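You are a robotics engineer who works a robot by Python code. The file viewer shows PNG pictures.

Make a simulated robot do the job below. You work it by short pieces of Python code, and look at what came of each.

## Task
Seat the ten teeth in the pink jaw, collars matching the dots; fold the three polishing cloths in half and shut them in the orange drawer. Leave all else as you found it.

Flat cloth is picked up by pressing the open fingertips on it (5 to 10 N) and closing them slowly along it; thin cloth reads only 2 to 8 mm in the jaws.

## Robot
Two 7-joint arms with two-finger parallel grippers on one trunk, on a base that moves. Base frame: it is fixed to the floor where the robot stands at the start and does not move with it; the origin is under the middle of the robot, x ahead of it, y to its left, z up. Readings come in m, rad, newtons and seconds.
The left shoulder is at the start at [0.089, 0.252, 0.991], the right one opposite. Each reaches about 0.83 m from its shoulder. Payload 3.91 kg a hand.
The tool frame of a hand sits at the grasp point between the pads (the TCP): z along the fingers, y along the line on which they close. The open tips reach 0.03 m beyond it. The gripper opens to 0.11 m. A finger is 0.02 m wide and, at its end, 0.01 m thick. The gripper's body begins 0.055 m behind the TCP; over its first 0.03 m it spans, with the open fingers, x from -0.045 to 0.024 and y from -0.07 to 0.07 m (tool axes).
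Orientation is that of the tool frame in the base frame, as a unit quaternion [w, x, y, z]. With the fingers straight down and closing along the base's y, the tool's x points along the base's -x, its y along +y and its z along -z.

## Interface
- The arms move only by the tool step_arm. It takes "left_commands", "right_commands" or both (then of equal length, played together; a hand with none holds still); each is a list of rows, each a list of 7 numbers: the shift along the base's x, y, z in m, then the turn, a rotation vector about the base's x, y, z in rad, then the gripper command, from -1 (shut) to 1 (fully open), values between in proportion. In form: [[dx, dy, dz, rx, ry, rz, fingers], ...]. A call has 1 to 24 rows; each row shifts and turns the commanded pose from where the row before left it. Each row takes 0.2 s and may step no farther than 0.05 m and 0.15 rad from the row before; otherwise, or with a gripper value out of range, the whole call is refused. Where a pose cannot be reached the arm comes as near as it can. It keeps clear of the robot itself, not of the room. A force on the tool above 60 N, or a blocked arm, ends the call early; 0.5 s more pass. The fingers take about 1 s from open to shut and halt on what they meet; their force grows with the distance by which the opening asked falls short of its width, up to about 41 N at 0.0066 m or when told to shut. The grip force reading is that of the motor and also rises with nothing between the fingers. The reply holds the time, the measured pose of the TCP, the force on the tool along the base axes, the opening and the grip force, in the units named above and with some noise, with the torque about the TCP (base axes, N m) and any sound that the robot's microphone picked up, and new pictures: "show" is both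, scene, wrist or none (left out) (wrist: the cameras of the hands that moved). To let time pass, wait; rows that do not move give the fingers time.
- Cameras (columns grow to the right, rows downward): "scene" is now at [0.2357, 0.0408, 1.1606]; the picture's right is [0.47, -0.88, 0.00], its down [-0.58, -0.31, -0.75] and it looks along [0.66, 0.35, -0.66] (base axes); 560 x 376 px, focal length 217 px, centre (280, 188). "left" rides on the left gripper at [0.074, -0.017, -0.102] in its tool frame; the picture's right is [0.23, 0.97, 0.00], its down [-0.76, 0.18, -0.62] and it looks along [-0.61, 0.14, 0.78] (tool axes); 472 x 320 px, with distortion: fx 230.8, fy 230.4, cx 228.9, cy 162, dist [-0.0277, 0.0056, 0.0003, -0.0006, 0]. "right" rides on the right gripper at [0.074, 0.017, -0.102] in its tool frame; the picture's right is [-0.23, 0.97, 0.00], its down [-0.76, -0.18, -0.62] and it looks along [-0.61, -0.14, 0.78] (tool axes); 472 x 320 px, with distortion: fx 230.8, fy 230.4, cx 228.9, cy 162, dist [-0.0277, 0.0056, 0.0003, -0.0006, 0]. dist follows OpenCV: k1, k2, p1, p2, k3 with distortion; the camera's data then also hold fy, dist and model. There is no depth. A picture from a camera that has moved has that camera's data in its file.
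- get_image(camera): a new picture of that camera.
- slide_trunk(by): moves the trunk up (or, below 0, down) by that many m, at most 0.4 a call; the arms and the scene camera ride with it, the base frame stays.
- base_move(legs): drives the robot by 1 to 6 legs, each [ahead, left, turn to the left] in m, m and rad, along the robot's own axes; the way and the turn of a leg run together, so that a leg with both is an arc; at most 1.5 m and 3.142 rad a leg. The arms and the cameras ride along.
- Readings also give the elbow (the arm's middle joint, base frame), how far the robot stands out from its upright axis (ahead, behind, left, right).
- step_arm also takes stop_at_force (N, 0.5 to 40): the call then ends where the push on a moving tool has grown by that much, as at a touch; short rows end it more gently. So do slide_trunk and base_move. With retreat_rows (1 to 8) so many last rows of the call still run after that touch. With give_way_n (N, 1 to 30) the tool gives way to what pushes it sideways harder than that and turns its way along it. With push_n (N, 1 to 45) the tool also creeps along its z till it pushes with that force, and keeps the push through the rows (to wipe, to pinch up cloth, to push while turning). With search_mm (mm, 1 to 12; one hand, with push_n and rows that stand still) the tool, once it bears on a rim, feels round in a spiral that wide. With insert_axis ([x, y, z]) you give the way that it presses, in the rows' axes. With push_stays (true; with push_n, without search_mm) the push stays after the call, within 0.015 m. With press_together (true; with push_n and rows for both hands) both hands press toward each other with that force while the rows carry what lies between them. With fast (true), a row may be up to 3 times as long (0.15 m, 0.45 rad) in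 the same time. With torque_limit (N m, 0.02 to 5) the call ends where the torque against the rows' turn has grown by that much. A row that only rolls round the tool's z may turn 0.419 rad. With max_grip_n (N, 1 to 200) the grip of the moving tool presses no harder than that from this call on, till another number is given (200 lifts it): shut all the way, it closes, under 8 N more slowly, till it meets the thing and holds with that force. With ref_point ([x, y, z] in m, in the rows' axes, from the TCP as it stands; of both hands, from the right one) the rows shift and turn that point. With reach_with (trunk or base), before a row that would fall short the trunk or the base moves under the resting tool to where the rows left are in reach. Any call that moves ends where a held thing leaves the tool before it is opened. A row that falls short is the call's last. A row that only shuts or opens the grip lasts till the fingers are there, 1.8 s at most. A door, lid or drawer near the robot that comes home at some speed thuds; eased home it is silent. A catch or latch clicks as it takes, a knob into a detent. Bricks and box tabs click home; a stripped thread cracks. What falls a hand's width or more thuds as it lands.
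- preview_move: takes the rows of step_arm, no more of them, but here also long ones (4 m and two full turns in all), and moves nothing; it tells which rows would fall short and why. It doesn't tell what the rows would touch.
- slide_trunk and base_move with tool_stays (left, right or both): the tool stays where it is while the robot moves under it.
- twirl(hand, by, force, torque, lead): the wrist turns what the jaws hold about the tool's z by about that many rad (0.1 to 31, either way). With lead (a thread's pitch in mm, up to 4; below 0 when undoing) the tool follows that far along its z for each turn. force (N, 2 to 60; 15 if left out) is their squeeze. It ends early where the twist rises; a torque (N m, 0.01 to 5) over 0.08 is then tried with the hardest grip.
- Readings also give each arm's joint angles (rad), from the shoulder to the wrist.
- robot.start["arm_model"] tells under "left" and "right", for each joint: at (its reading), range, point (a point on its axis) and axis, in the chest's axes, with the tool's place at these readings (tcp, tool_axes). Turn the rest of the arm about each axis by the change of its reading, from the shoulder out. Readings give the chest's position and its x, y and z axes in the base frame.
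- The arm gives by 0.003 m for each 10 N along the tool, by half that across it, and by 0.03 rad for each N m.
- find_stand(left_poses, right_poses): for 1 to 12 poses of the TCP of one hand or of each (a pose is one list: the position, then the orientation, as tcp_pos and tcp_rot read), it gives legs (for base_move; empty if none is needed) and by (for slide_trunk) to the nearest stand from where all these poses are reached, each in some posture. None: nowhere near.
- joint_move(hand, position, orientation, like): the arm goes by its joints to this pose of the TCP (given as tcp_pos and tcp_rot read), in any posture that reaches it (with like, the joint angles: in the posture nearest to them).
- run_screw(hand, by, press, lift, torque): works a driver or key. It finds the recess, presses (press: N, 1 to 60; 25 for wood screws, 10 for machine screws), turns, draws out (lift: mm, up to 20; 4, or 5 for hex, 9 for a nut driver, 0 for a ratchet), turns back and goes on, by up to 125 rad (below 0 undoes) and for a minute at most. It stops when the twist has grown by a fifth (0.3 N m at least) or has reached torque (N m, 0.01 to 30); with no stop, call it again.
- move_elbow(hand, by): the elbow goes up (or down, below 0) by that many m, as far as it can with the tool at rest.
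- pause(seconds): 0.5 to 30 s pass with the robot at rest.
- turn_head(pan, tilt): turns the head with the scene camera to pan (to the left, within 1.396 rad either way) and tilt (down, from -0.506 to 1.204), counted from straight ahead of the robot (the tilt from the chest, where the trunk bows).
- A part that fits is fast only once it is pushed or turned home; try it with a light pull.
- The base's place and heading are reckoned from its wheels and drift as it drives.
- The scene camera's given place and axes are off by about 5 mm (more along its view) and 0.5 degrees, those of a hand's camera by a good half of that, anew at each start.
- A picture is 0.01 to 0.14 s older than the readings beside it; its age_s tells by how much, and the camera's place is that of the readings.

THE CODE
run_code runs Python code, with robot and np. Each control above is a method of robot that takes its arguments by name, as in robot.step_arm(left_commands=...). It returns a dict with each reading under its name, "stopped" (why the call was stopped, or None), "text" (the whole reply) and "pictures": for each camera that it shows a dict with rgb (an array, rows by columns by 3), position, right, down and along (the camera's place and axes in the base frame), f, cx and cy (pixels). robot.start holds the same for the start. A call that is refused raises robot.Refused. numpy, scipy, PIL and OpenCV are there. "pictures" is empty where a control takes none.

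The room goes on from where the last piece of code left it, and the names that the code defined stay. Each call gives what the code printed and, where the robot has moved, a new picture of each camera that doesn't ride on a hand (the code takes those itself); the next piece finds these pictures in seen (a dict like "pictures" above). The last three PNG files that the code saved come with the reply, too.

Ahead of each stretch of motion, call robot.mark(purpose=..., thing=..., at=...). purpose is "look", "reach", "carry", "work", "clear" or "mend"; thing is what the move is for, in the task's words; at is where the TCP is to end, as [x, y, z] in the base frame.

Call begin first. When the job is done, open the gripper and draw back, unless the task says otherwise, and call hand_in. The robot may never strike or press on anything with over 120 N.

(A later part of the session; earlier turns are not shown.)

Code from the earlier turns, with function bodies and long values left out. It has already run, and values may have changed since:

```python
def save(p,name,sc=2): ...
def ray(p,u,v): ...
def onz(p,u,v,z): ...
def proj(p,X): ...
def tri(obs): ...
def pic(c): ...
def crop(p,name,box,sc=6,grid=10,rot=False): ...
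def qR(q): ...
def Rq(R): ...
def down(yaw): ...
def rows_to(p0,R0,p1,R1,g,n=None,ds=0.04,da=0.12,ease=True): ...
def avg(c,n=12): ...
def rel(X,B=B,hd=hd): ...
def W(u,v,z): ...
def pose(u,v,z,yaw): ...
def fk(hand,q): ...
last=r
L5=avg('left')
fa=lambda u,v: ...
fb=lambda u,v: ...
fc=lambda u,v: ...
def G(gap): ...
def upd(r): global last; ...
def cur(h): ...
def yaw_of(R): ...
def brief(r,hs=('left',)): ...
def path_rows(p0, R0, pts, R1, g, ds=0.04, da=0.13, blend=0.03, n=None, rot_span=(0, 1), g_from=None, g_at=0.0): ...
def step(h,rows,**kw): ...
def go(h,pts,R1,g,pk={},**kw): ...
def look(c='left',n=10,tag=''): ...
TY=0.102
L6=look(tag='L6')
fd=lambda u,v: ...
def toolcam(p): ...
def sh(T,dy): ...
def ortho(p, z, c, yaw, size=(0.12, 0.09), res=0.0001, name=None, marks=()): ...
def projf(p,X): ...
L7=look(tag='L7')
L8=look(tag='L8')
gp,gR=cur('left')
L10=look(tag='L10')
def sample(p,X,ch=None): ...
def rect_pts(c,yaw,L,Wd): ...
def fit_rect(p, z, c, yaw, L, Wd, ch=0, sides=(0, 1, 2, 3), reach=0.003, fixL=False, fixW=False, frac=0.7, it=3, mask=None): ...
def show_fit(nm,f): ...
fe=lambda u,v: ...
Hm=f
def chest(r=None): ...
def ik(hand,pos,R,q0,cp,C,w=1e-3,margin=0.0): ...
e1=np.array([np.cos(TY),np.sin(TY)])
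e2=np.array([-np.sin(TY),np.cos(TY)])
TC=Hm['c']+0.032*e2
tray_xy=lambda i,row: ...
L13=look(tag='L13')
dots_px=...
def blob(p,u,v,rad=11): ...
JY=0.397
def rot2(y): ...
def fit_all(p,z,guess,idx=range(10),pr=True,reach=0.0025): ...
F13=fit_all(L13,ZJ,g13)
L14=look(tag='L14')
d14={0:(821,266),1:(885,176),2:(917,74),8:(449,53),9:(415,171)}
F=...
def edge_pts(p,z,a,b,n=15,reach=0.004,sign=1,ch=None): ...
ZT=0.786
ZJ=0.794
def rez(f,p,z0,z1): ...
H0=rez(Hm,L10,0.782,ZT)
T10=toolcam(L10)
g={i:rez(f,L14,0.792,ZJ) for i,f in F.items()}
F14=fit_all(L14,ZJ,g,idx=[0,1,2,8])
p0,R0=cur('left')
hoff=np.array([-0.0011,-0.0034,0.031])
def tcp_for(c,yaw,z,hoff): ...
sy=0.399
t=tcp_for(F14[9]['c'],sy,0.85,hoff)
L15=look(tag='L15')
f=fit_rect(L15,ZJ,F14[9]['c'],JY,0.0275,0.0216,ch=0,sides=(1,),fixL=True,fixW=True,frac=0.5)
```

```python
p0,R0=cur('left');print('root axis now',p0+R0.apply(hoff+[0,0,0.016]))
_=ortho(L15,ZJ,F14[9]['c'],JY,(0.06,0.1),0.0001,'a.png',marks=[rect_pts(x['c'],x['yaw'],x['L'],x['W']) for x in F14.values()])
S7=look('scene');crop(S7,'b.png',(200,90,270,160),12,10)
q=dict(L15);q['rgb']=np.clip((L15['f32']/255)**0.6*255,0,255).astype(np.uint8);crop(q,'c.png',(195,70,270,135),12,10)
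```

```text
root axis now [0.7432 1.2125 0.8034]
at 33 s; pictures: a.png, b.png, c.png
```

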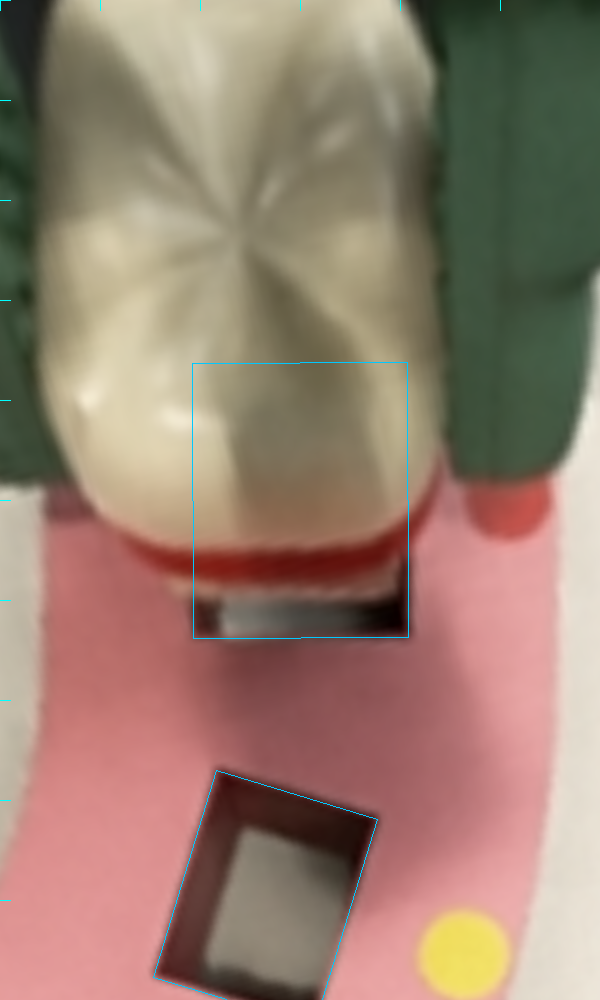

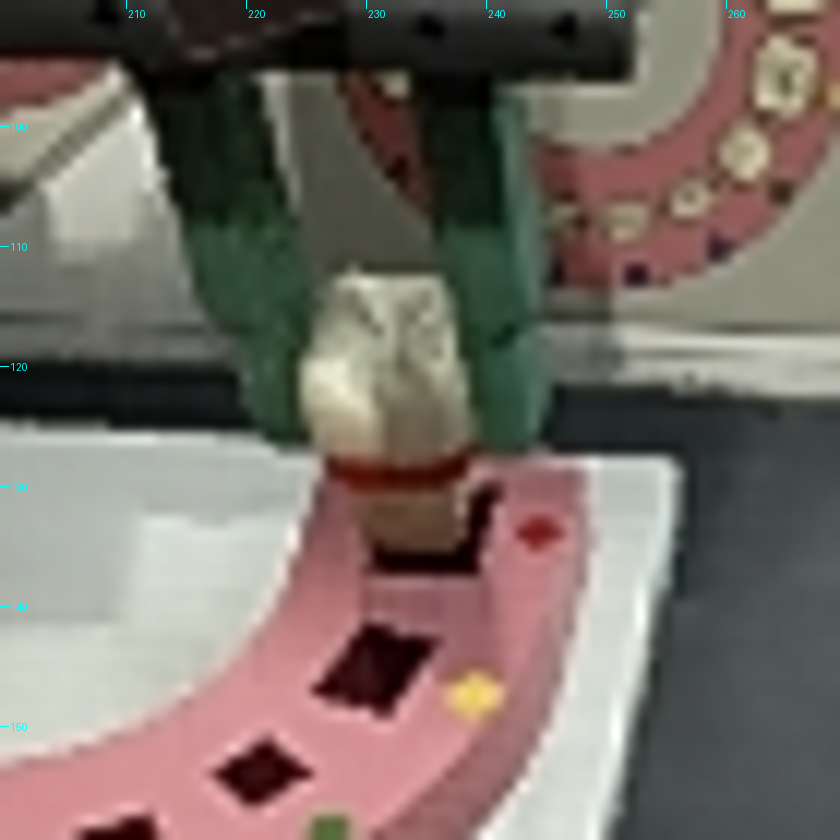

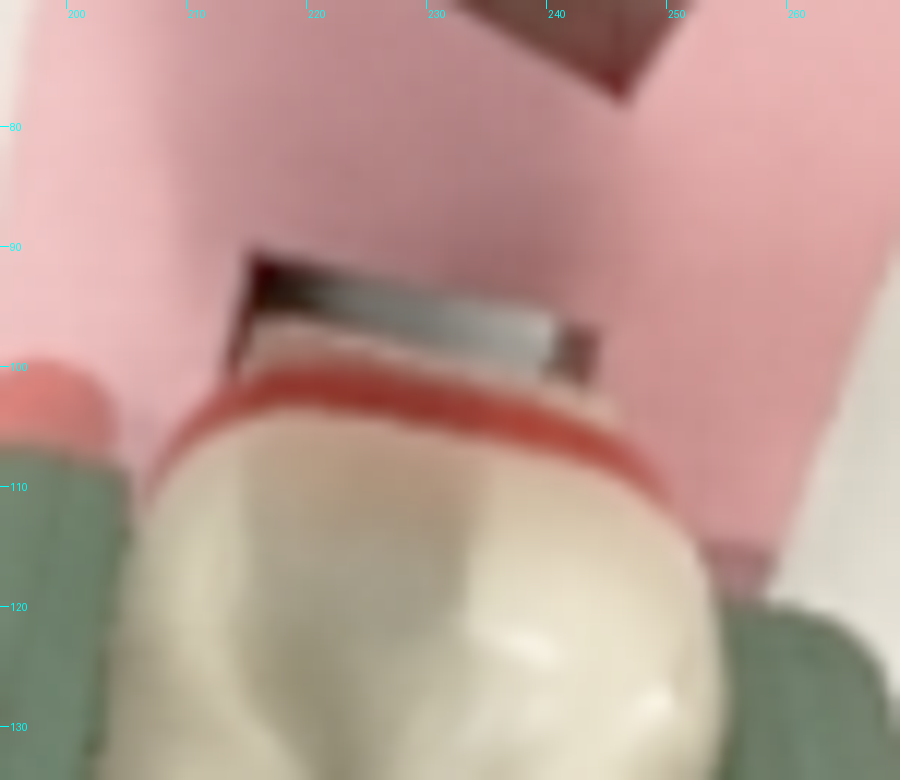

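```python
p0,R0=cur('left')
rv=(down(0.400)*R0.inv()).as_rotvec()
rows=[[0.0016,0.0002,-0.003,*rv,-1],[0,0,-0.004,0,0,0,-1],[0,0,-0.004,0,0,0,-1],[0,0,-0.004,0,0,0,-1],[0,0,-0.004,0,0,0,-1]]
r=step('left',[list(map(float,x)) for x in rows],stop_at_force=4)
p0,R0=cur('left');print('root axis now',p0+R0.apply(hoff+[0,0,0.016]))
L16=look(tag='L16');F16=fit_all(L16,ZJ,F14,idx=[0,1,2,8])
q=dict(L16);q['rgb']=np.clip((L16['f32']/255)**0.6*255,0,255).astype(np.uint8);crop(q,'c.png',(195,70,270,135),12,10)
S7=look('scene');crop(S7,'b.png',(200,90,270,160),12,10)
```

```text
left t 34.4 pos [0.7425, 1.2155, 0.8319] yaw 0.401 zax [-0.001  0.004 -1.   ] F [-2.6, -1.3, 0.3] T [-0.06, 0.14, -0.04] gap 0.0293 40.6 | stopped: None
   > left joints allow a turn about the tool's z of: [4.014, -1.745]
root axis now [0.7448 1.213  0.7849]
0 c [0.6837 1.3613] yaw 0.3829 L 27.61 W 21.64 rms 0.09 [11, 11, 11, 11]
8 c [0.7067 1.2008] yaw 0.1055 L 21.83 W 16.99 rms 0.07 [11, 11, 11, 11]
at 34 s; pictures: scene, c.png, b.png
```

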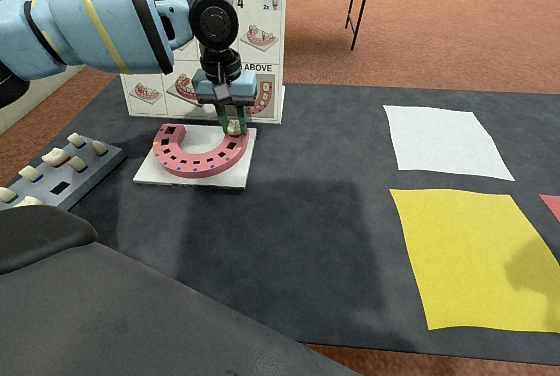

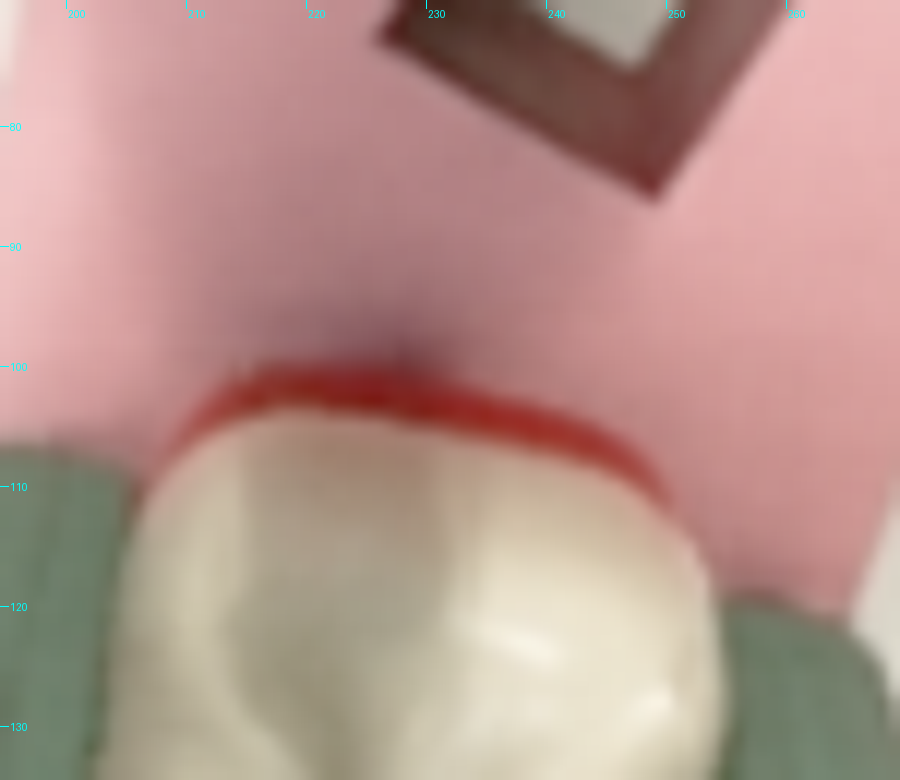

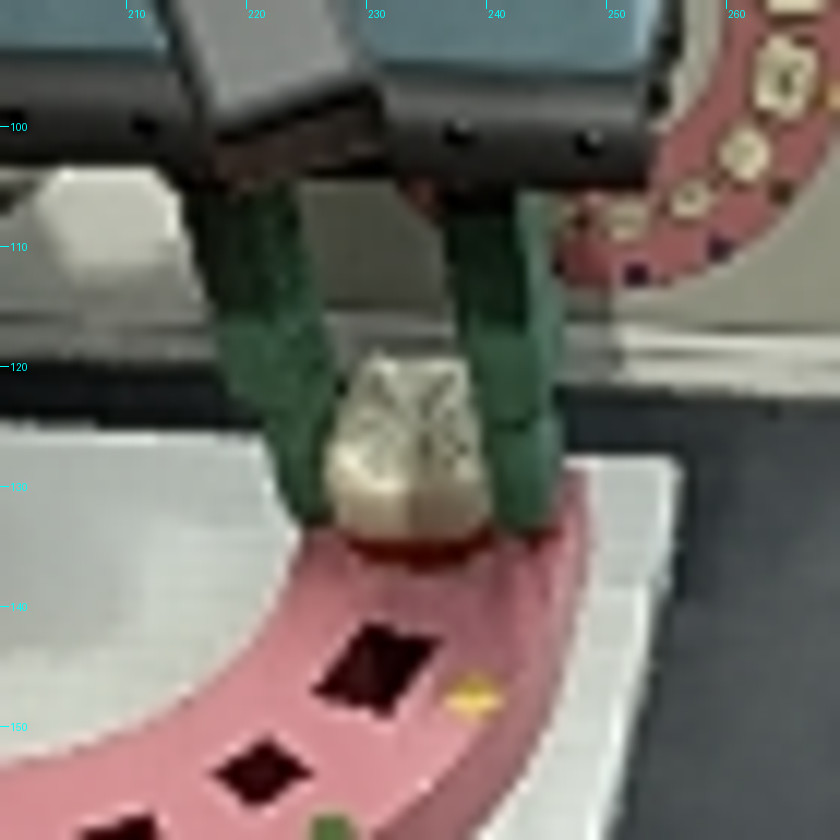

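```python
robot.mark(purpose='work',thing='red-collared molar',at=[0.742,1.2153,0.825])
r=step('left',[[-0.0005,-0.0002,-0.002,0,0,0,-1]]+[[0,0,0,0,0,0,-1]]*6,push_n=18)
L17=look(tag='L17');F17=fit_all(L17,ZJ,F14,idx=[0,1,8])
q=dict(L17);q['rgb']=np.clip((L17['f32']/255)**0.6*255,0,255).astype(np.uint8);crop(q,'c.png',(180,70,280,145),10,10)
S7=look('scene');crop(S7,'b.png',(200,90,270,160),12,10)
```

```text
left t 36.0 pos [0.7424, 1.215, 0.8259] yaw 0.403 zax [ 0.005  0.007 -1.   ] F [-2.5, 1.1, 15.6] T [0.11, 0.15, -0.01] gap 0.0293 41.0 | stopped: None
   > left joints allow a turn about the tool's z of: [4.014, -1.745]
0 c [0.6835 1.3616] yaw 0.3865 L 27.70 W 21.77 rms 0.10 [11, 11, 11, 11]
8 c [0.7066 1.2008] yaw 0.1064 L 21.83 W 16.97 rms 0.06 [11, 11, 11, 11]
at 36 s; pictures: scene, c.png, b.png
```

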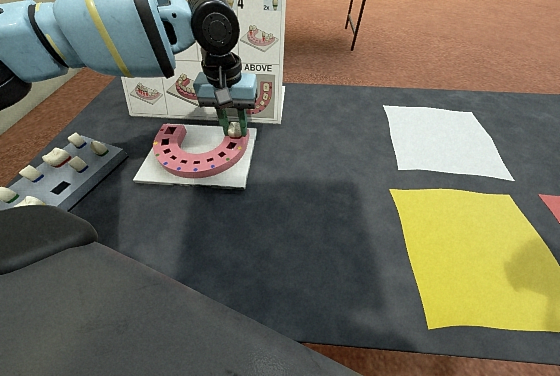

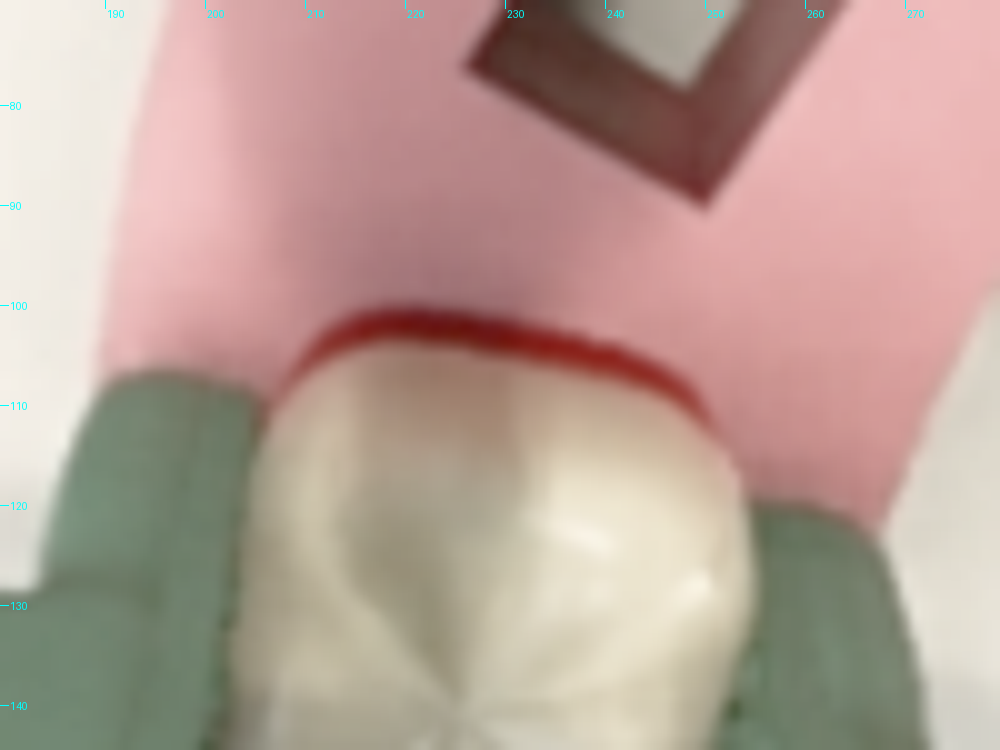

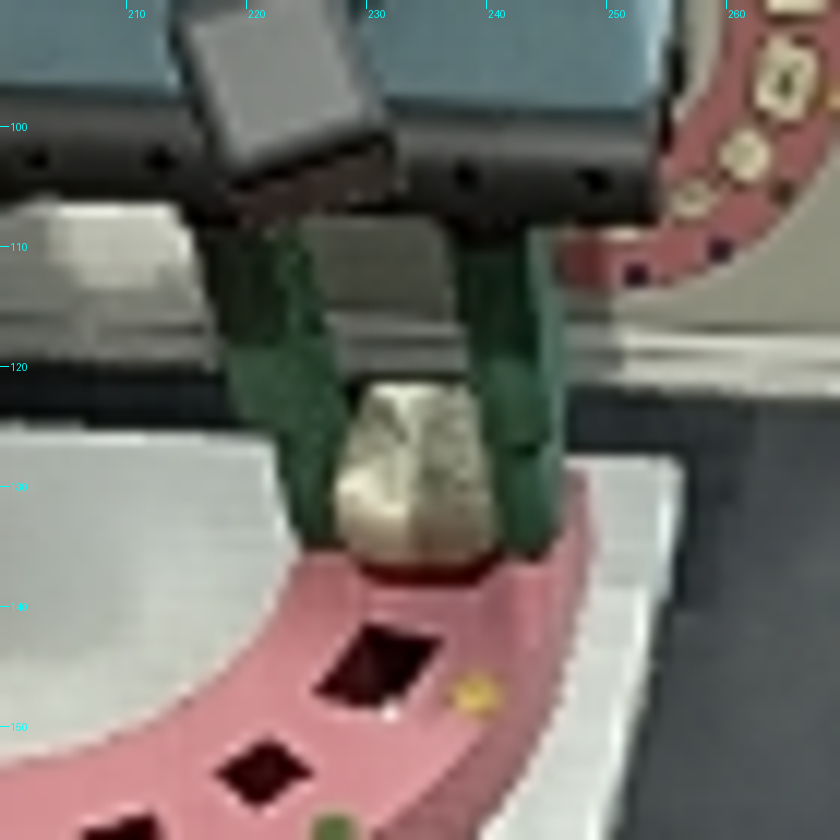

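```python
r=step('left',[[0,0,0,0,0,0,-1]]*6,push_n=30)
L18=look(tag='L18');F18=fit_all(L18,ZJ,F17,idx=[0,1,8] if 1 in F17 else [0,8])
q=dict(L18);q['rgb']=np.clip((L18['f32']/255)**0.6*255,0,255).astype(np.uint8);crop(q,'c.png',(180,70,280,145),10,10)
```

```text
left t 37.4 pos [0.7423, 1.2149, 0.8258] yaw 0.403 zax [ 0.011  0.008 -1.   ] F [-2.6, 1.0, 28.5] T [0.16, 0.13, 0.01] gap 0.0293 41.2 | stopped: None
   > left joints allow a turn about the tool's z of: [4.014, -1.745]
0 c [0.6837 1.3613] yaw 0.3858 L 27.66 W 21.71 rms 0.10 [11, 11, 11, 11]
8 c [0.7067 1.2006] yaw 0.1076 L 21.85 W 16.95 rms 0.06 [11, 11, 11, 11]
at 37 s; pictures: scene, c.png
```

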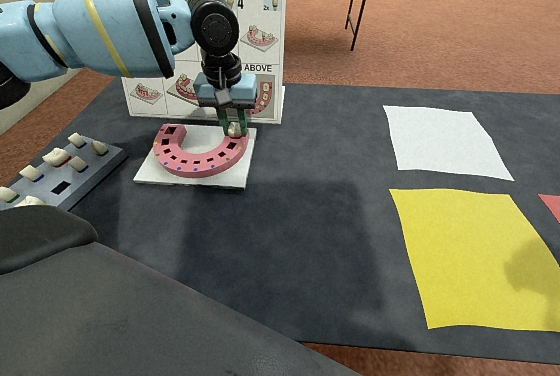

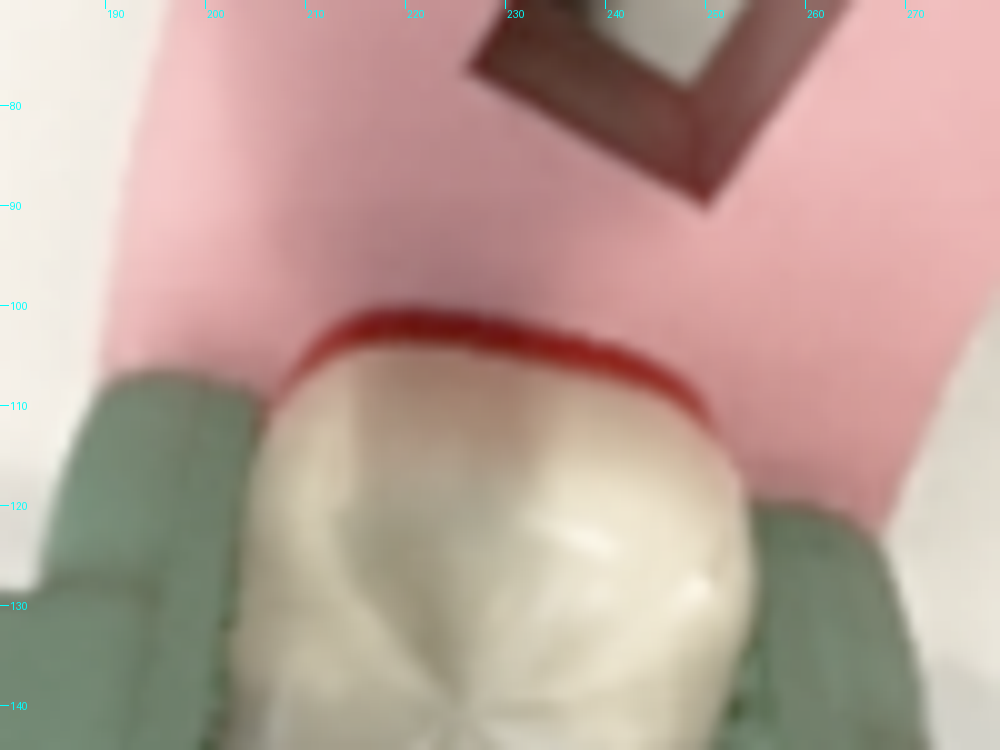

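```python
r=step('left',[[0,0,0.001,0,0,0,-1]]*2+[[0,0,0,0,0,0,-1]]*2)
```

```text
left t 38.3 pos [0.7424, 1.2149, 0.8258] yaw 0.403 zax [ 0.011  0.008 -1.   ] F [-3.7, 2.4, 26.5] T [0.13, 0.11, -0.01] gap 0.0293 41.0 | stopped: None
   > left joints allow a turn about the tool's z of: [4.014, -1.745]
at 38 s; pictures: scene
```

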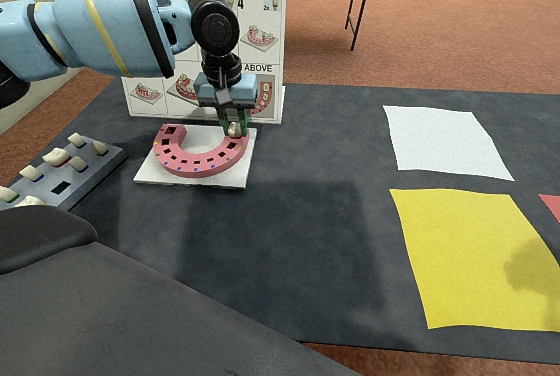

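```python
r=step('left',[[0,0,0.002,0,0,0,-1]]*4+[[0,0,0,0,0,0,-1]]*2)
for k in range(4):
    if r['left_wrist_force'][2]<-2.5 or r['left_tcp_pos'][2]>0.8272: break
    r=step('left',[[0,0,0.0015,0,0,0,-1]]+[[0,0,0,0,0,0,-1]]*2)
L19=look(tag='L19');F19=fit_all(L19,ZJ,F18,idx=[0,8])
q=dict(L19);q['rgb']=np.clip((L19['f32']/255)**0.6*255,0,255).astype(np.uint8);crop(q,'c.png',(180,70,280,145),10,10)
```

```text
left t 39.6 pos [0.7424, 1.2148, 0.8258] yaw 0.403 zax [ 0.011  0.008 -1.   ] F [-2.4, 0.0, 11.0] T [0.15, -0.05, -0.01] gap 0.0293 40.8 | stopped: None
   > left joints allow a turn about the tool's z of: [4.014, -1.745]
left t 40.3 pos [0.7425, 1.2148, 0.8258] yaw 0.403 zax [ 0.009  0.008 -1.   ] F [-1.6, -0.5, 7.7] T [0.13, -0.02, -0.01] gap 0.0293 40.4 | stopped: None
   > left joints allow a turn about the tool's z of: [4.014, -1.745]
left t 41.0 pos [0.7425, 1.215, 0.8259] yaw 0.401 zax [ 0.009  0.006 -1.   ] F [-0.5, -1.9, 5.5] T [0.05, -0.06, -0.03] gap 0.0293 40.6 | stopped: None
   > left joints allow a turn about the tool's z of: [4.014, -1.745]
left t 41.7 pos [0.7426, 1.215, 0.8259] yaw 0.401 zax [ 0.005  0.005 -1.   ] F [-0.2, -0.5, 2.6] T [0.02, -0.04, -0.02] gap 0.0293 40.9 | stopped: None
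   > left joints allow a turn about the tool's z of: [4.014, -1.745]
left t 42.4 pos [0.7425, 1.2151, 0.826] yaw 0.403 zax [ 0.003  0.005 -1.   ] F [-0.1, 0.1, 0.1] T [-0.02, 0.0, 0.0] gap 0.0293 40.5 | stopped: None
   > left joints allow a turn about the tool's z of: [4.014, -1.745]
0 c [0.6836 1.3612] yaw 0.3865 L 27.63 W 21.71 rms 0.10 [11, 11, 11, 11]
8 c [0.7066 1.2007] yaw 0.1053 L 21.82 W 16.98 rms 0.07 [11, 11, 11, 11]
at 42 s; pictures: scene, c.png
```

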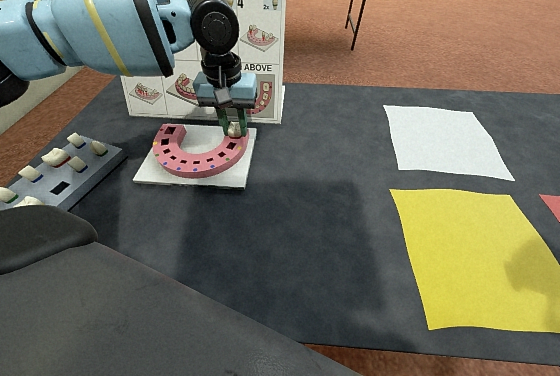

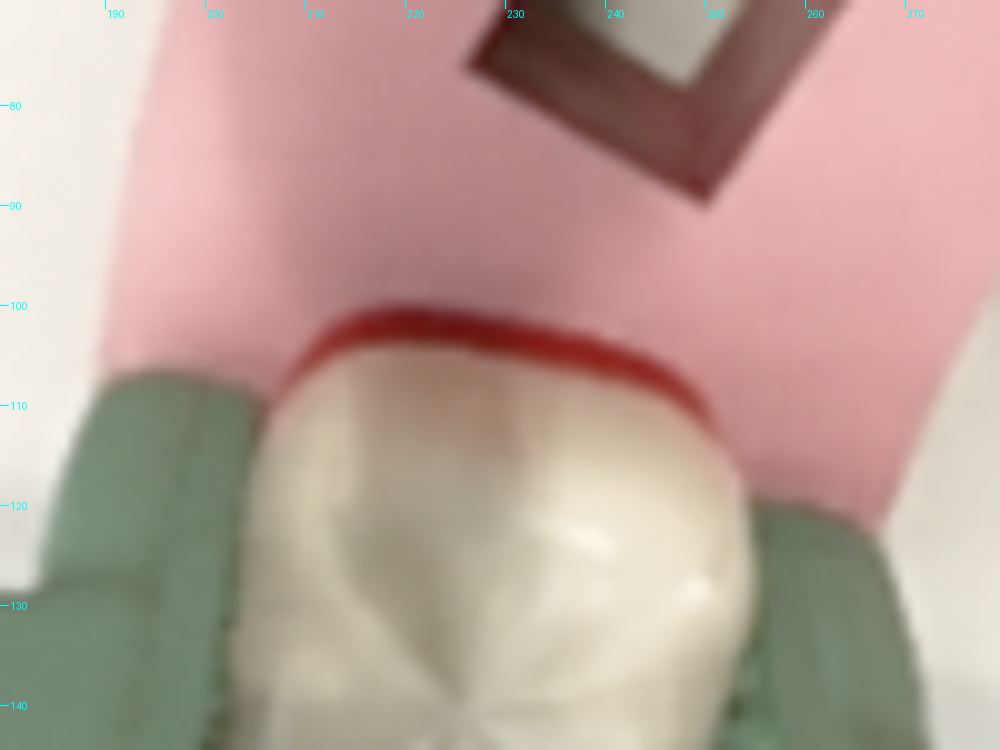

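```python
r=step('left',[[0,0,0.002,0,0,0,-1]]+[[0,0,0,0,0,0,-1]]*2)
L19=look(tag='L19');F19=fit_all(L19,ZJ,F18,idx=[0,8])
q=dict(L19);q['rgb']=np.clip((L19['f32']/255)**0.6*255,0,255).astype(np.uint8);crop(q,'c.png',(180,70,280,145),10,10)
```

```text
left t 43.1 pos [0.7428, 1.2153, 0.8278] yaw 0.403 zax [ 0.003  0.005 -1.   ] F [-0.1, 0.0, -0.4] T [0.01, -0.01, 0.0] gap 0.0293 40.8 | stopped: None
   > left joints allow a turn about the tool's z of: [4.014, -1.745]
0 c [0.6837 1.3616] yaw 0.3882 L 27.72 W 21.65 rms 0.11 [11, 11, 11, 11]
8 c [0.7068 1.2009] yaw 0.1061 L 21.84 W 16.98 rms 0.06 [11, 11, 11, 11]
at 43 s; pictures: scene, c.png
```

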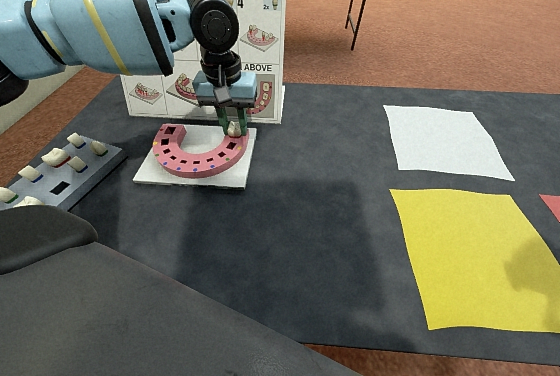

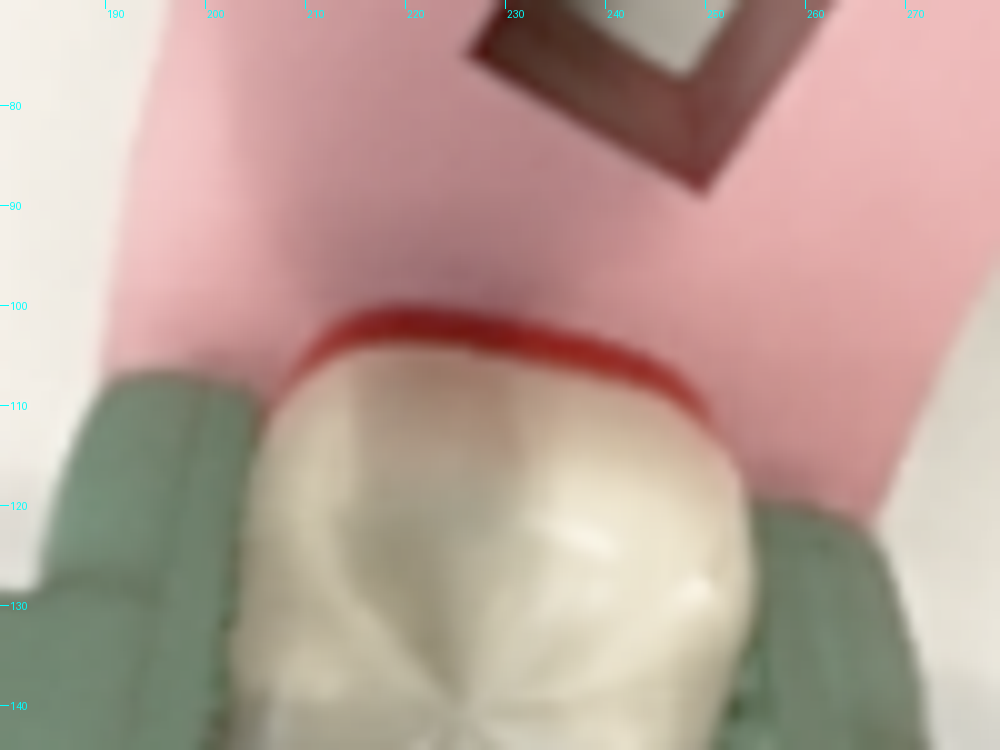

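```python
LOG=[]
_upd=upd
def upd(r):
    global last
    LOG.append(r['text'])
    if 'left_tcp_pos' in r: last=r
    return r
print(last.keys())
robot.mark(purpose='mend',thing='red-collared molar',at=[0.7424,1.215,0.825])
r=step('left',[[0,0,0.006,0,0,0,-1],[0,0,0.009,0,0,0,-1],[0,0,0.005,0,0,0,-1]])
L20=look(tag='L20');F20=fit_all(L20,ZJ,F19,idx=[0,1,8] if 1 in F19 else [0,8])
p0,R0=cur('left');print('root axis now',p0+R0.apply(hoff+[0,0,0.016]))
S7=look('scene');crop(S7,'b.png',(200,90,270,160),12,10)
q=dict(L20);q['rgb']=np.clip((L20['f32']/255)**0.6*255,0,255).astype(np.uint8);crop(q,'c.png',(180,70,280,145),10,10)
```

```text
dict_keys(['stopped', 'text', 't', 'left_tcp_pos', 'left_tcp_rot', 'left_wrist_force', 'left_mean force', 'left_wrist_torque', 'left_finger_gap', 'left_finger_force', 'left_joint angles', 'left_elbow', 'right_tcp_pos', 'right_tcp_rot', 'right_wrist_force', 'right_mean force', 'right_wrist_torque', 'right_finger_gap', 'right_finger_force', 'right_joint angles', 'right_elbow', "left joints allow a turn about the tool's z of", 'trunk travel left (down, up)', 'robot x, y, heading', 'stands out', 'chest position', 'chest axes', 'head pan, tilt', 'pictures'])
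left t 44.1 pos [0.7424, 1.2154, 0.8477] yaw 0.403 zax [ 0.003  0.005 -1.   ] F [0.0, -0.3, -0.5] T [0.03, 0.01, 0.0] gap 0.0293 40.8 | stopped: None
   > left joints allow a turn about the tool's z of: [4.014, -1.745]
0 c [0.6834 1.3613] yaw 0.3899 L 27.73 W 21.67 rms 0.12 [11, 11, 11, 11]
8 c [0.7064 1.2006] yaw 0.1033 L 21.82 W 17.02 rms 0.06 [11, 11, 11, 11]
root axis now [0.7449 1.2129 0.8007]
at 44 s; pictures: scene, b.png, c.png
```

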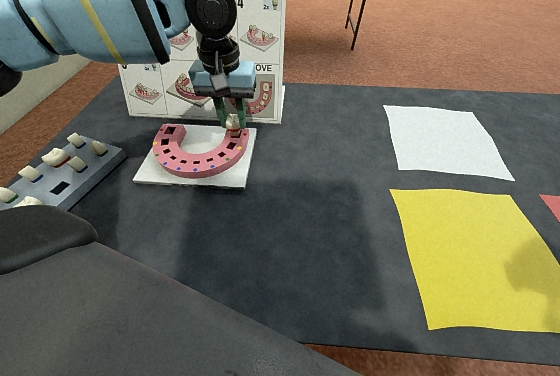

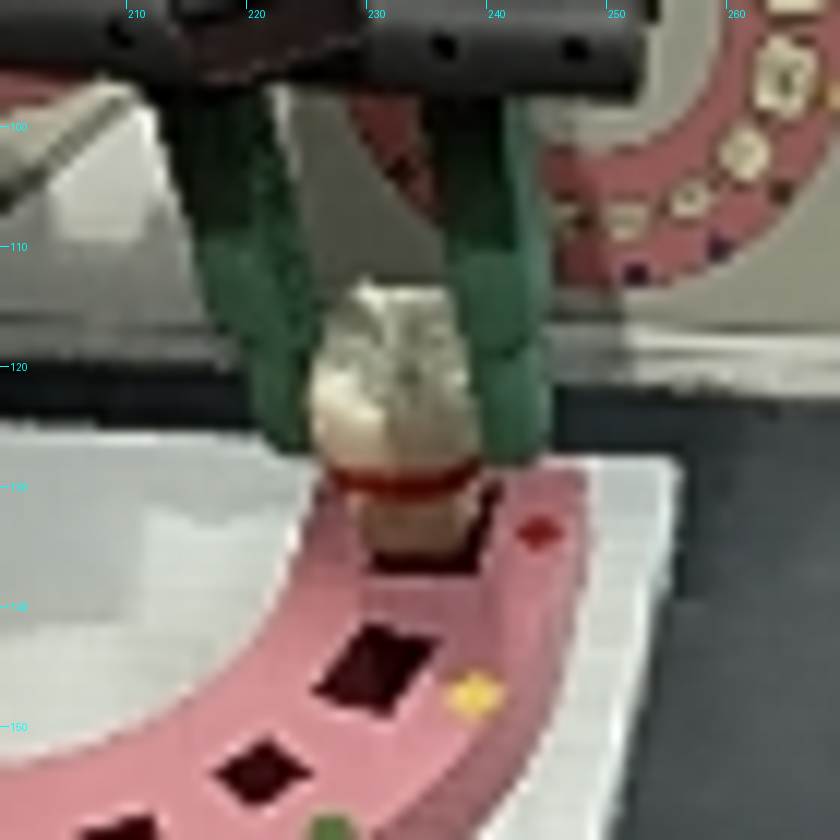

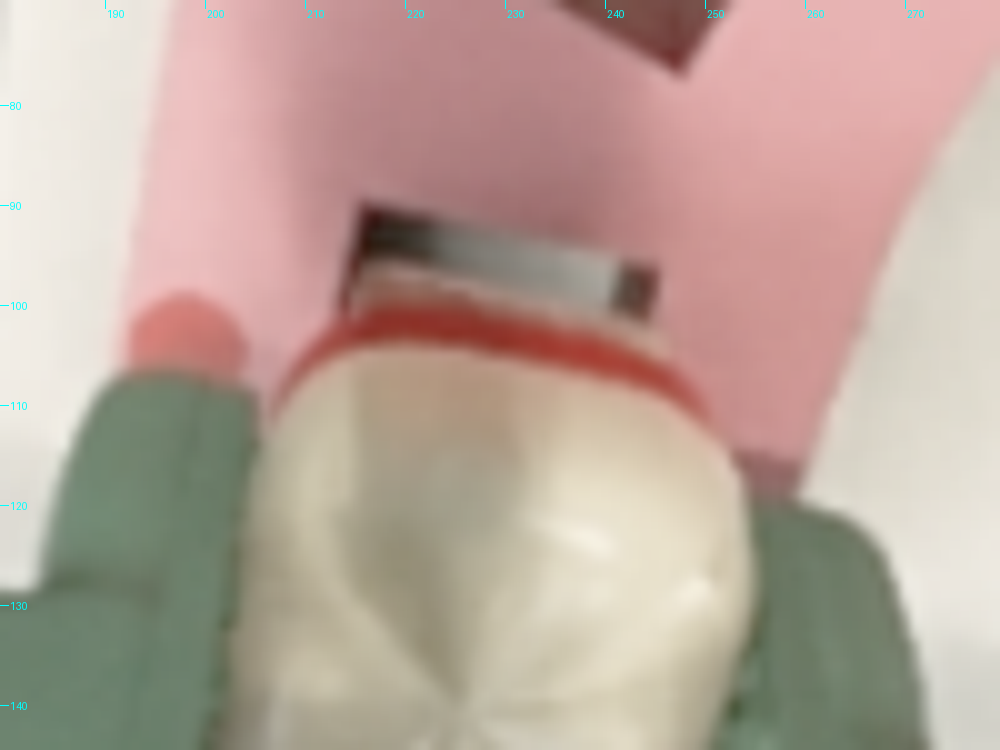

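```python
robot.mark(purpose='work',thing='red-collared molar',at=[0.7424,1.215,0.825])
r=step('left',[[-0.0003,-0.0001,-0.005,0,0,0,-1]]+[[0,0,-0.005,0,0,0,-1]]*3,stop_at_force=5)
if not r['stopped']:
    r=step('left',[[0,0,0,0,0,0,-1]]*8,push_n=40)
    print(r['text'])
L21=look(tag='L21');F21=fit_all(L21,ZJ,F19,idx=[0,8])
q=dict(L21);q['rgb']=np.clip((L21['f32']/255)**0.6*255,0,255).astype(np.uint8);crop(q,'c.png',(180,70,280,145),10,10)
```

```text
left t 45.4 pos [0.7418, 1.2153, 0.8278] yaw 0.401 zax [ 0.004  0.003 -1.   ] F [-0.1, -0.6, 0.2] T [0.03, -0.04, 0.0] gap 0.0293 41.3 | stopped: None
   > left joints allow a turn about the tool's z of: [4.014, -1.745]
left t 47.1 pos [0.7418, 1.215, 0.8257] yaw 0.405 zax [ 0.016  0.009 -1.   ] F [-5.8, 4.6, 40.0] T [0.26, 0.12, 0.02] gap 0.0293 40.8 | stopped: None
   > left joints allow a turn about the tool's z of: [4.014, -1.745]
t: 47.1
left_tcp_pos: [0.7418, 1.215, 0.8257]
left_tcp_rot: [0.009, -0.201, 0.98, 0.003]
left_wrist_force: [-5.8, 4.6, 40.0]
left_mean force: [-3.38, 2.85, 27.65]
left_wrist_torque: [0.26, 0.12, 0.02]
left_finger_gap: 0.0293
left_finger_force: 40.8
left_joint angles: [-0.812, 2.278, 1.452, 1.695, 1.635, -1.536, 1.154]
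left_elbow: [0.4959, 1.401, 1.021]
right_tcp_pos: [0.6502, 0.5666, 0.9054]
right_tcp_rot: [0.002, -0.038, 0.999, -0.001]
right_wrist_force: [-0.1, 0.1, 0.1]
right_mean force: [-0.11, 0.05, 0.08]
right_wrist_torque: [-0.01, -0.01, 0.0]
right_finger_gap: 0.1098
right_finger_force: 0.1
right_joint angles: [2.274, 1.295, -1.318, 2.138, -1.377, 1.833, -2.271]
right_elbow: [0.4559, 0.3451, 1.01]
left joints allow a turn about the tool's z of: [4.014, -1.745]
trunk travel left (down, up): [-0.252, 0.262]
robot x, y, heading: [0.2091, 0.8879, 0.075]
stands out: [0.61, 0.32, 0.56, 0.64]
chest position: [0.2771, 0.897, 1.0055]
chest axes: [[0.8075, 0.0616, -0.5866], [-0.0755, 0.9971, 0.0008], [0.585, 0.0436, 0.8099]]
head pan, tilt: [0.398, 0.949]
0 c [0.6836 1.3614] yaw 0.3809 L 27.66 W 21.68 rms 0.11 [11, 11, 11, 11]
8 c [0.7066 1.2008] yaw 0.1053 L 21.78 W 16.93 rms 0.06 [11, 11, 11, 11]
at 47 s; pictures: scene, c.png
```

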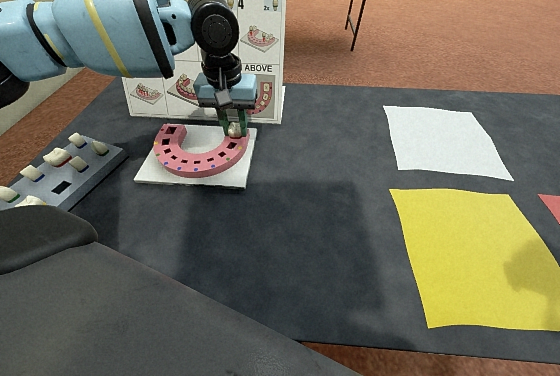

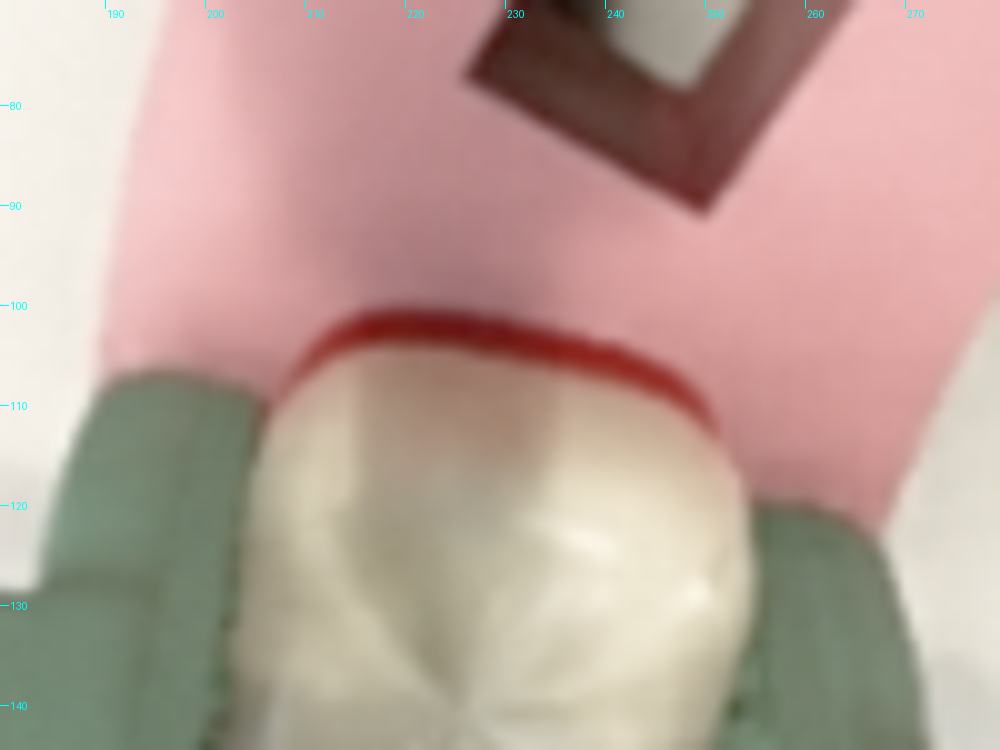

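```python
r=step('left',[[0,0,0.005,0,0,0,-1]]*4+[[0,0,0.002,0,0,0,-1]]+[[0,0,0,0,0,0,-1]]*2)
fz=r['left_wrist_force'][2]
if r['left_tcp_pos'][2]<0.8268 and fz>-2.5:
    r=step('left',[[0,0,float(max(fz,0)/1800+0.0018),0,0,0,-1]]+[[0,0,0,0,0,0,-1]]*2)
```

```text
left t 48.6 pos [0.7421, 1.2155, 0.8271] yaw 0.401 zax [ 0.006  0.001 -1.   ] F [0.2, -0.5, -0.1] T [0.04, 0.0, 0.0] gap 0.0293 40.9 | stopped: None
   > left joints allow a turn about the tool's z of: [4.014, -1.745]
at 49 s; pictures: scene
```

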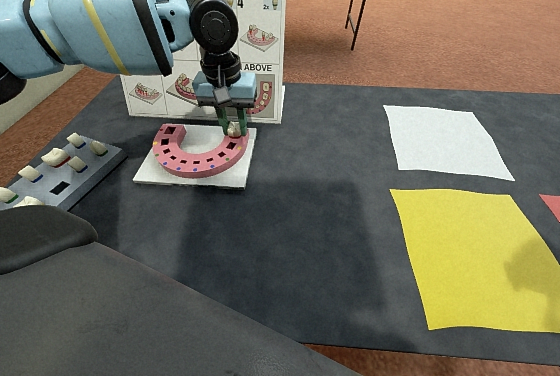

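```python
robot.mark(purpose='work',thing='red-collared molar',at=[0.7424,1.215,0.8258])
r=step('left',[[0,0,-0.002,0,0,0,-1]]*2)
H0s=dict(H0);shift=np.array([0.0015,-0.0008])
TC=H0['c']+0.0318*e2+shift
tray_xy=lambda i,row:TC+(i-2)*0.05*e1+(0.0318 if row=='L' else -0.0318)*e2
hoff0=np.array([0.0,-0.0033,0.033])
p0,R0=cur('left')
robot.mark(purpose='clear',thing='red-collared molar',at=[p0[0],p0[1],0.88])
r=step('left',[[0,0,0.001,0,0,0,G(0.052)],[0,0,0.002,0,0,0,G(0.052)]])
L22=look(tag='L22');crop(L22,'c.png',(170,70,290,175),8,10)
t=tcp_for(tray_xy(3,'L'),TY,0.866,hoff0)
p0,R0=cur('left')
rows=path_rows(p0,R0,[[p0[0],p0[1],0.885],[t[0],t[1],0.885],t],down(TY),G(0.052),blend=0.025,rot_span=(0.2,0.9))
pv=robot.preview_move(left_commands=rows)['text'];print(pv,len(rows))
if pv.startswith('every'):
    robot.mark(purpose='reach',thing='second red-collared molar',at=list(t[:2])+[0.82])
    r=step('left',rows);L23=look(tag='L23');save(L23,'a.png')
    _=ortho(L23,ZT,tray_xy(3,'L')-0.02*e2,TY,(0.16,0.2),0.0002,'b.png',marks=[tray_xy(i,w) for i in range(5) for w in 'LR'])
```

```text
left t 49.3 pos [0.7421, 1.2154, 0.8258] yaw 0.401 zax [ 0.009  0.004 -1.   ] F [-1.2, 0.0, 6.3] T [0.15, -0.04, 0.02] gap 0.0293 41.1 | stopped: None
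   > left joints allow a turn about the tool's z of: [4.014, -1.745]
left t 50.3 pos [0.7424, 1.2155, 0.826] yaw 0.401 zax [ 0.002  0.    -1.   ] F [0.1, -0.1, 0.2] T [0.03, 0.01, 0.0] gap 0.0524 0.0 | stopped: None
   > left joints allow a turn about the tool's z of: [4.014, -1.745]
every row is in reach 13
left t 53.4 pos [0.4993, 1.5099, 0.8655] yaw 0.102 zax [ 0.002  0.    -1.   ] F [0.1, -0.1, -0.3] T [0.02, 0.01, 0.01] gap 0.0524 0.1 | stopped: None
   > left joints allow a turn about the tool's z of: [2.967, -2.793]
at 53 s; pictures: scene, c.png, a.png, b.png
```

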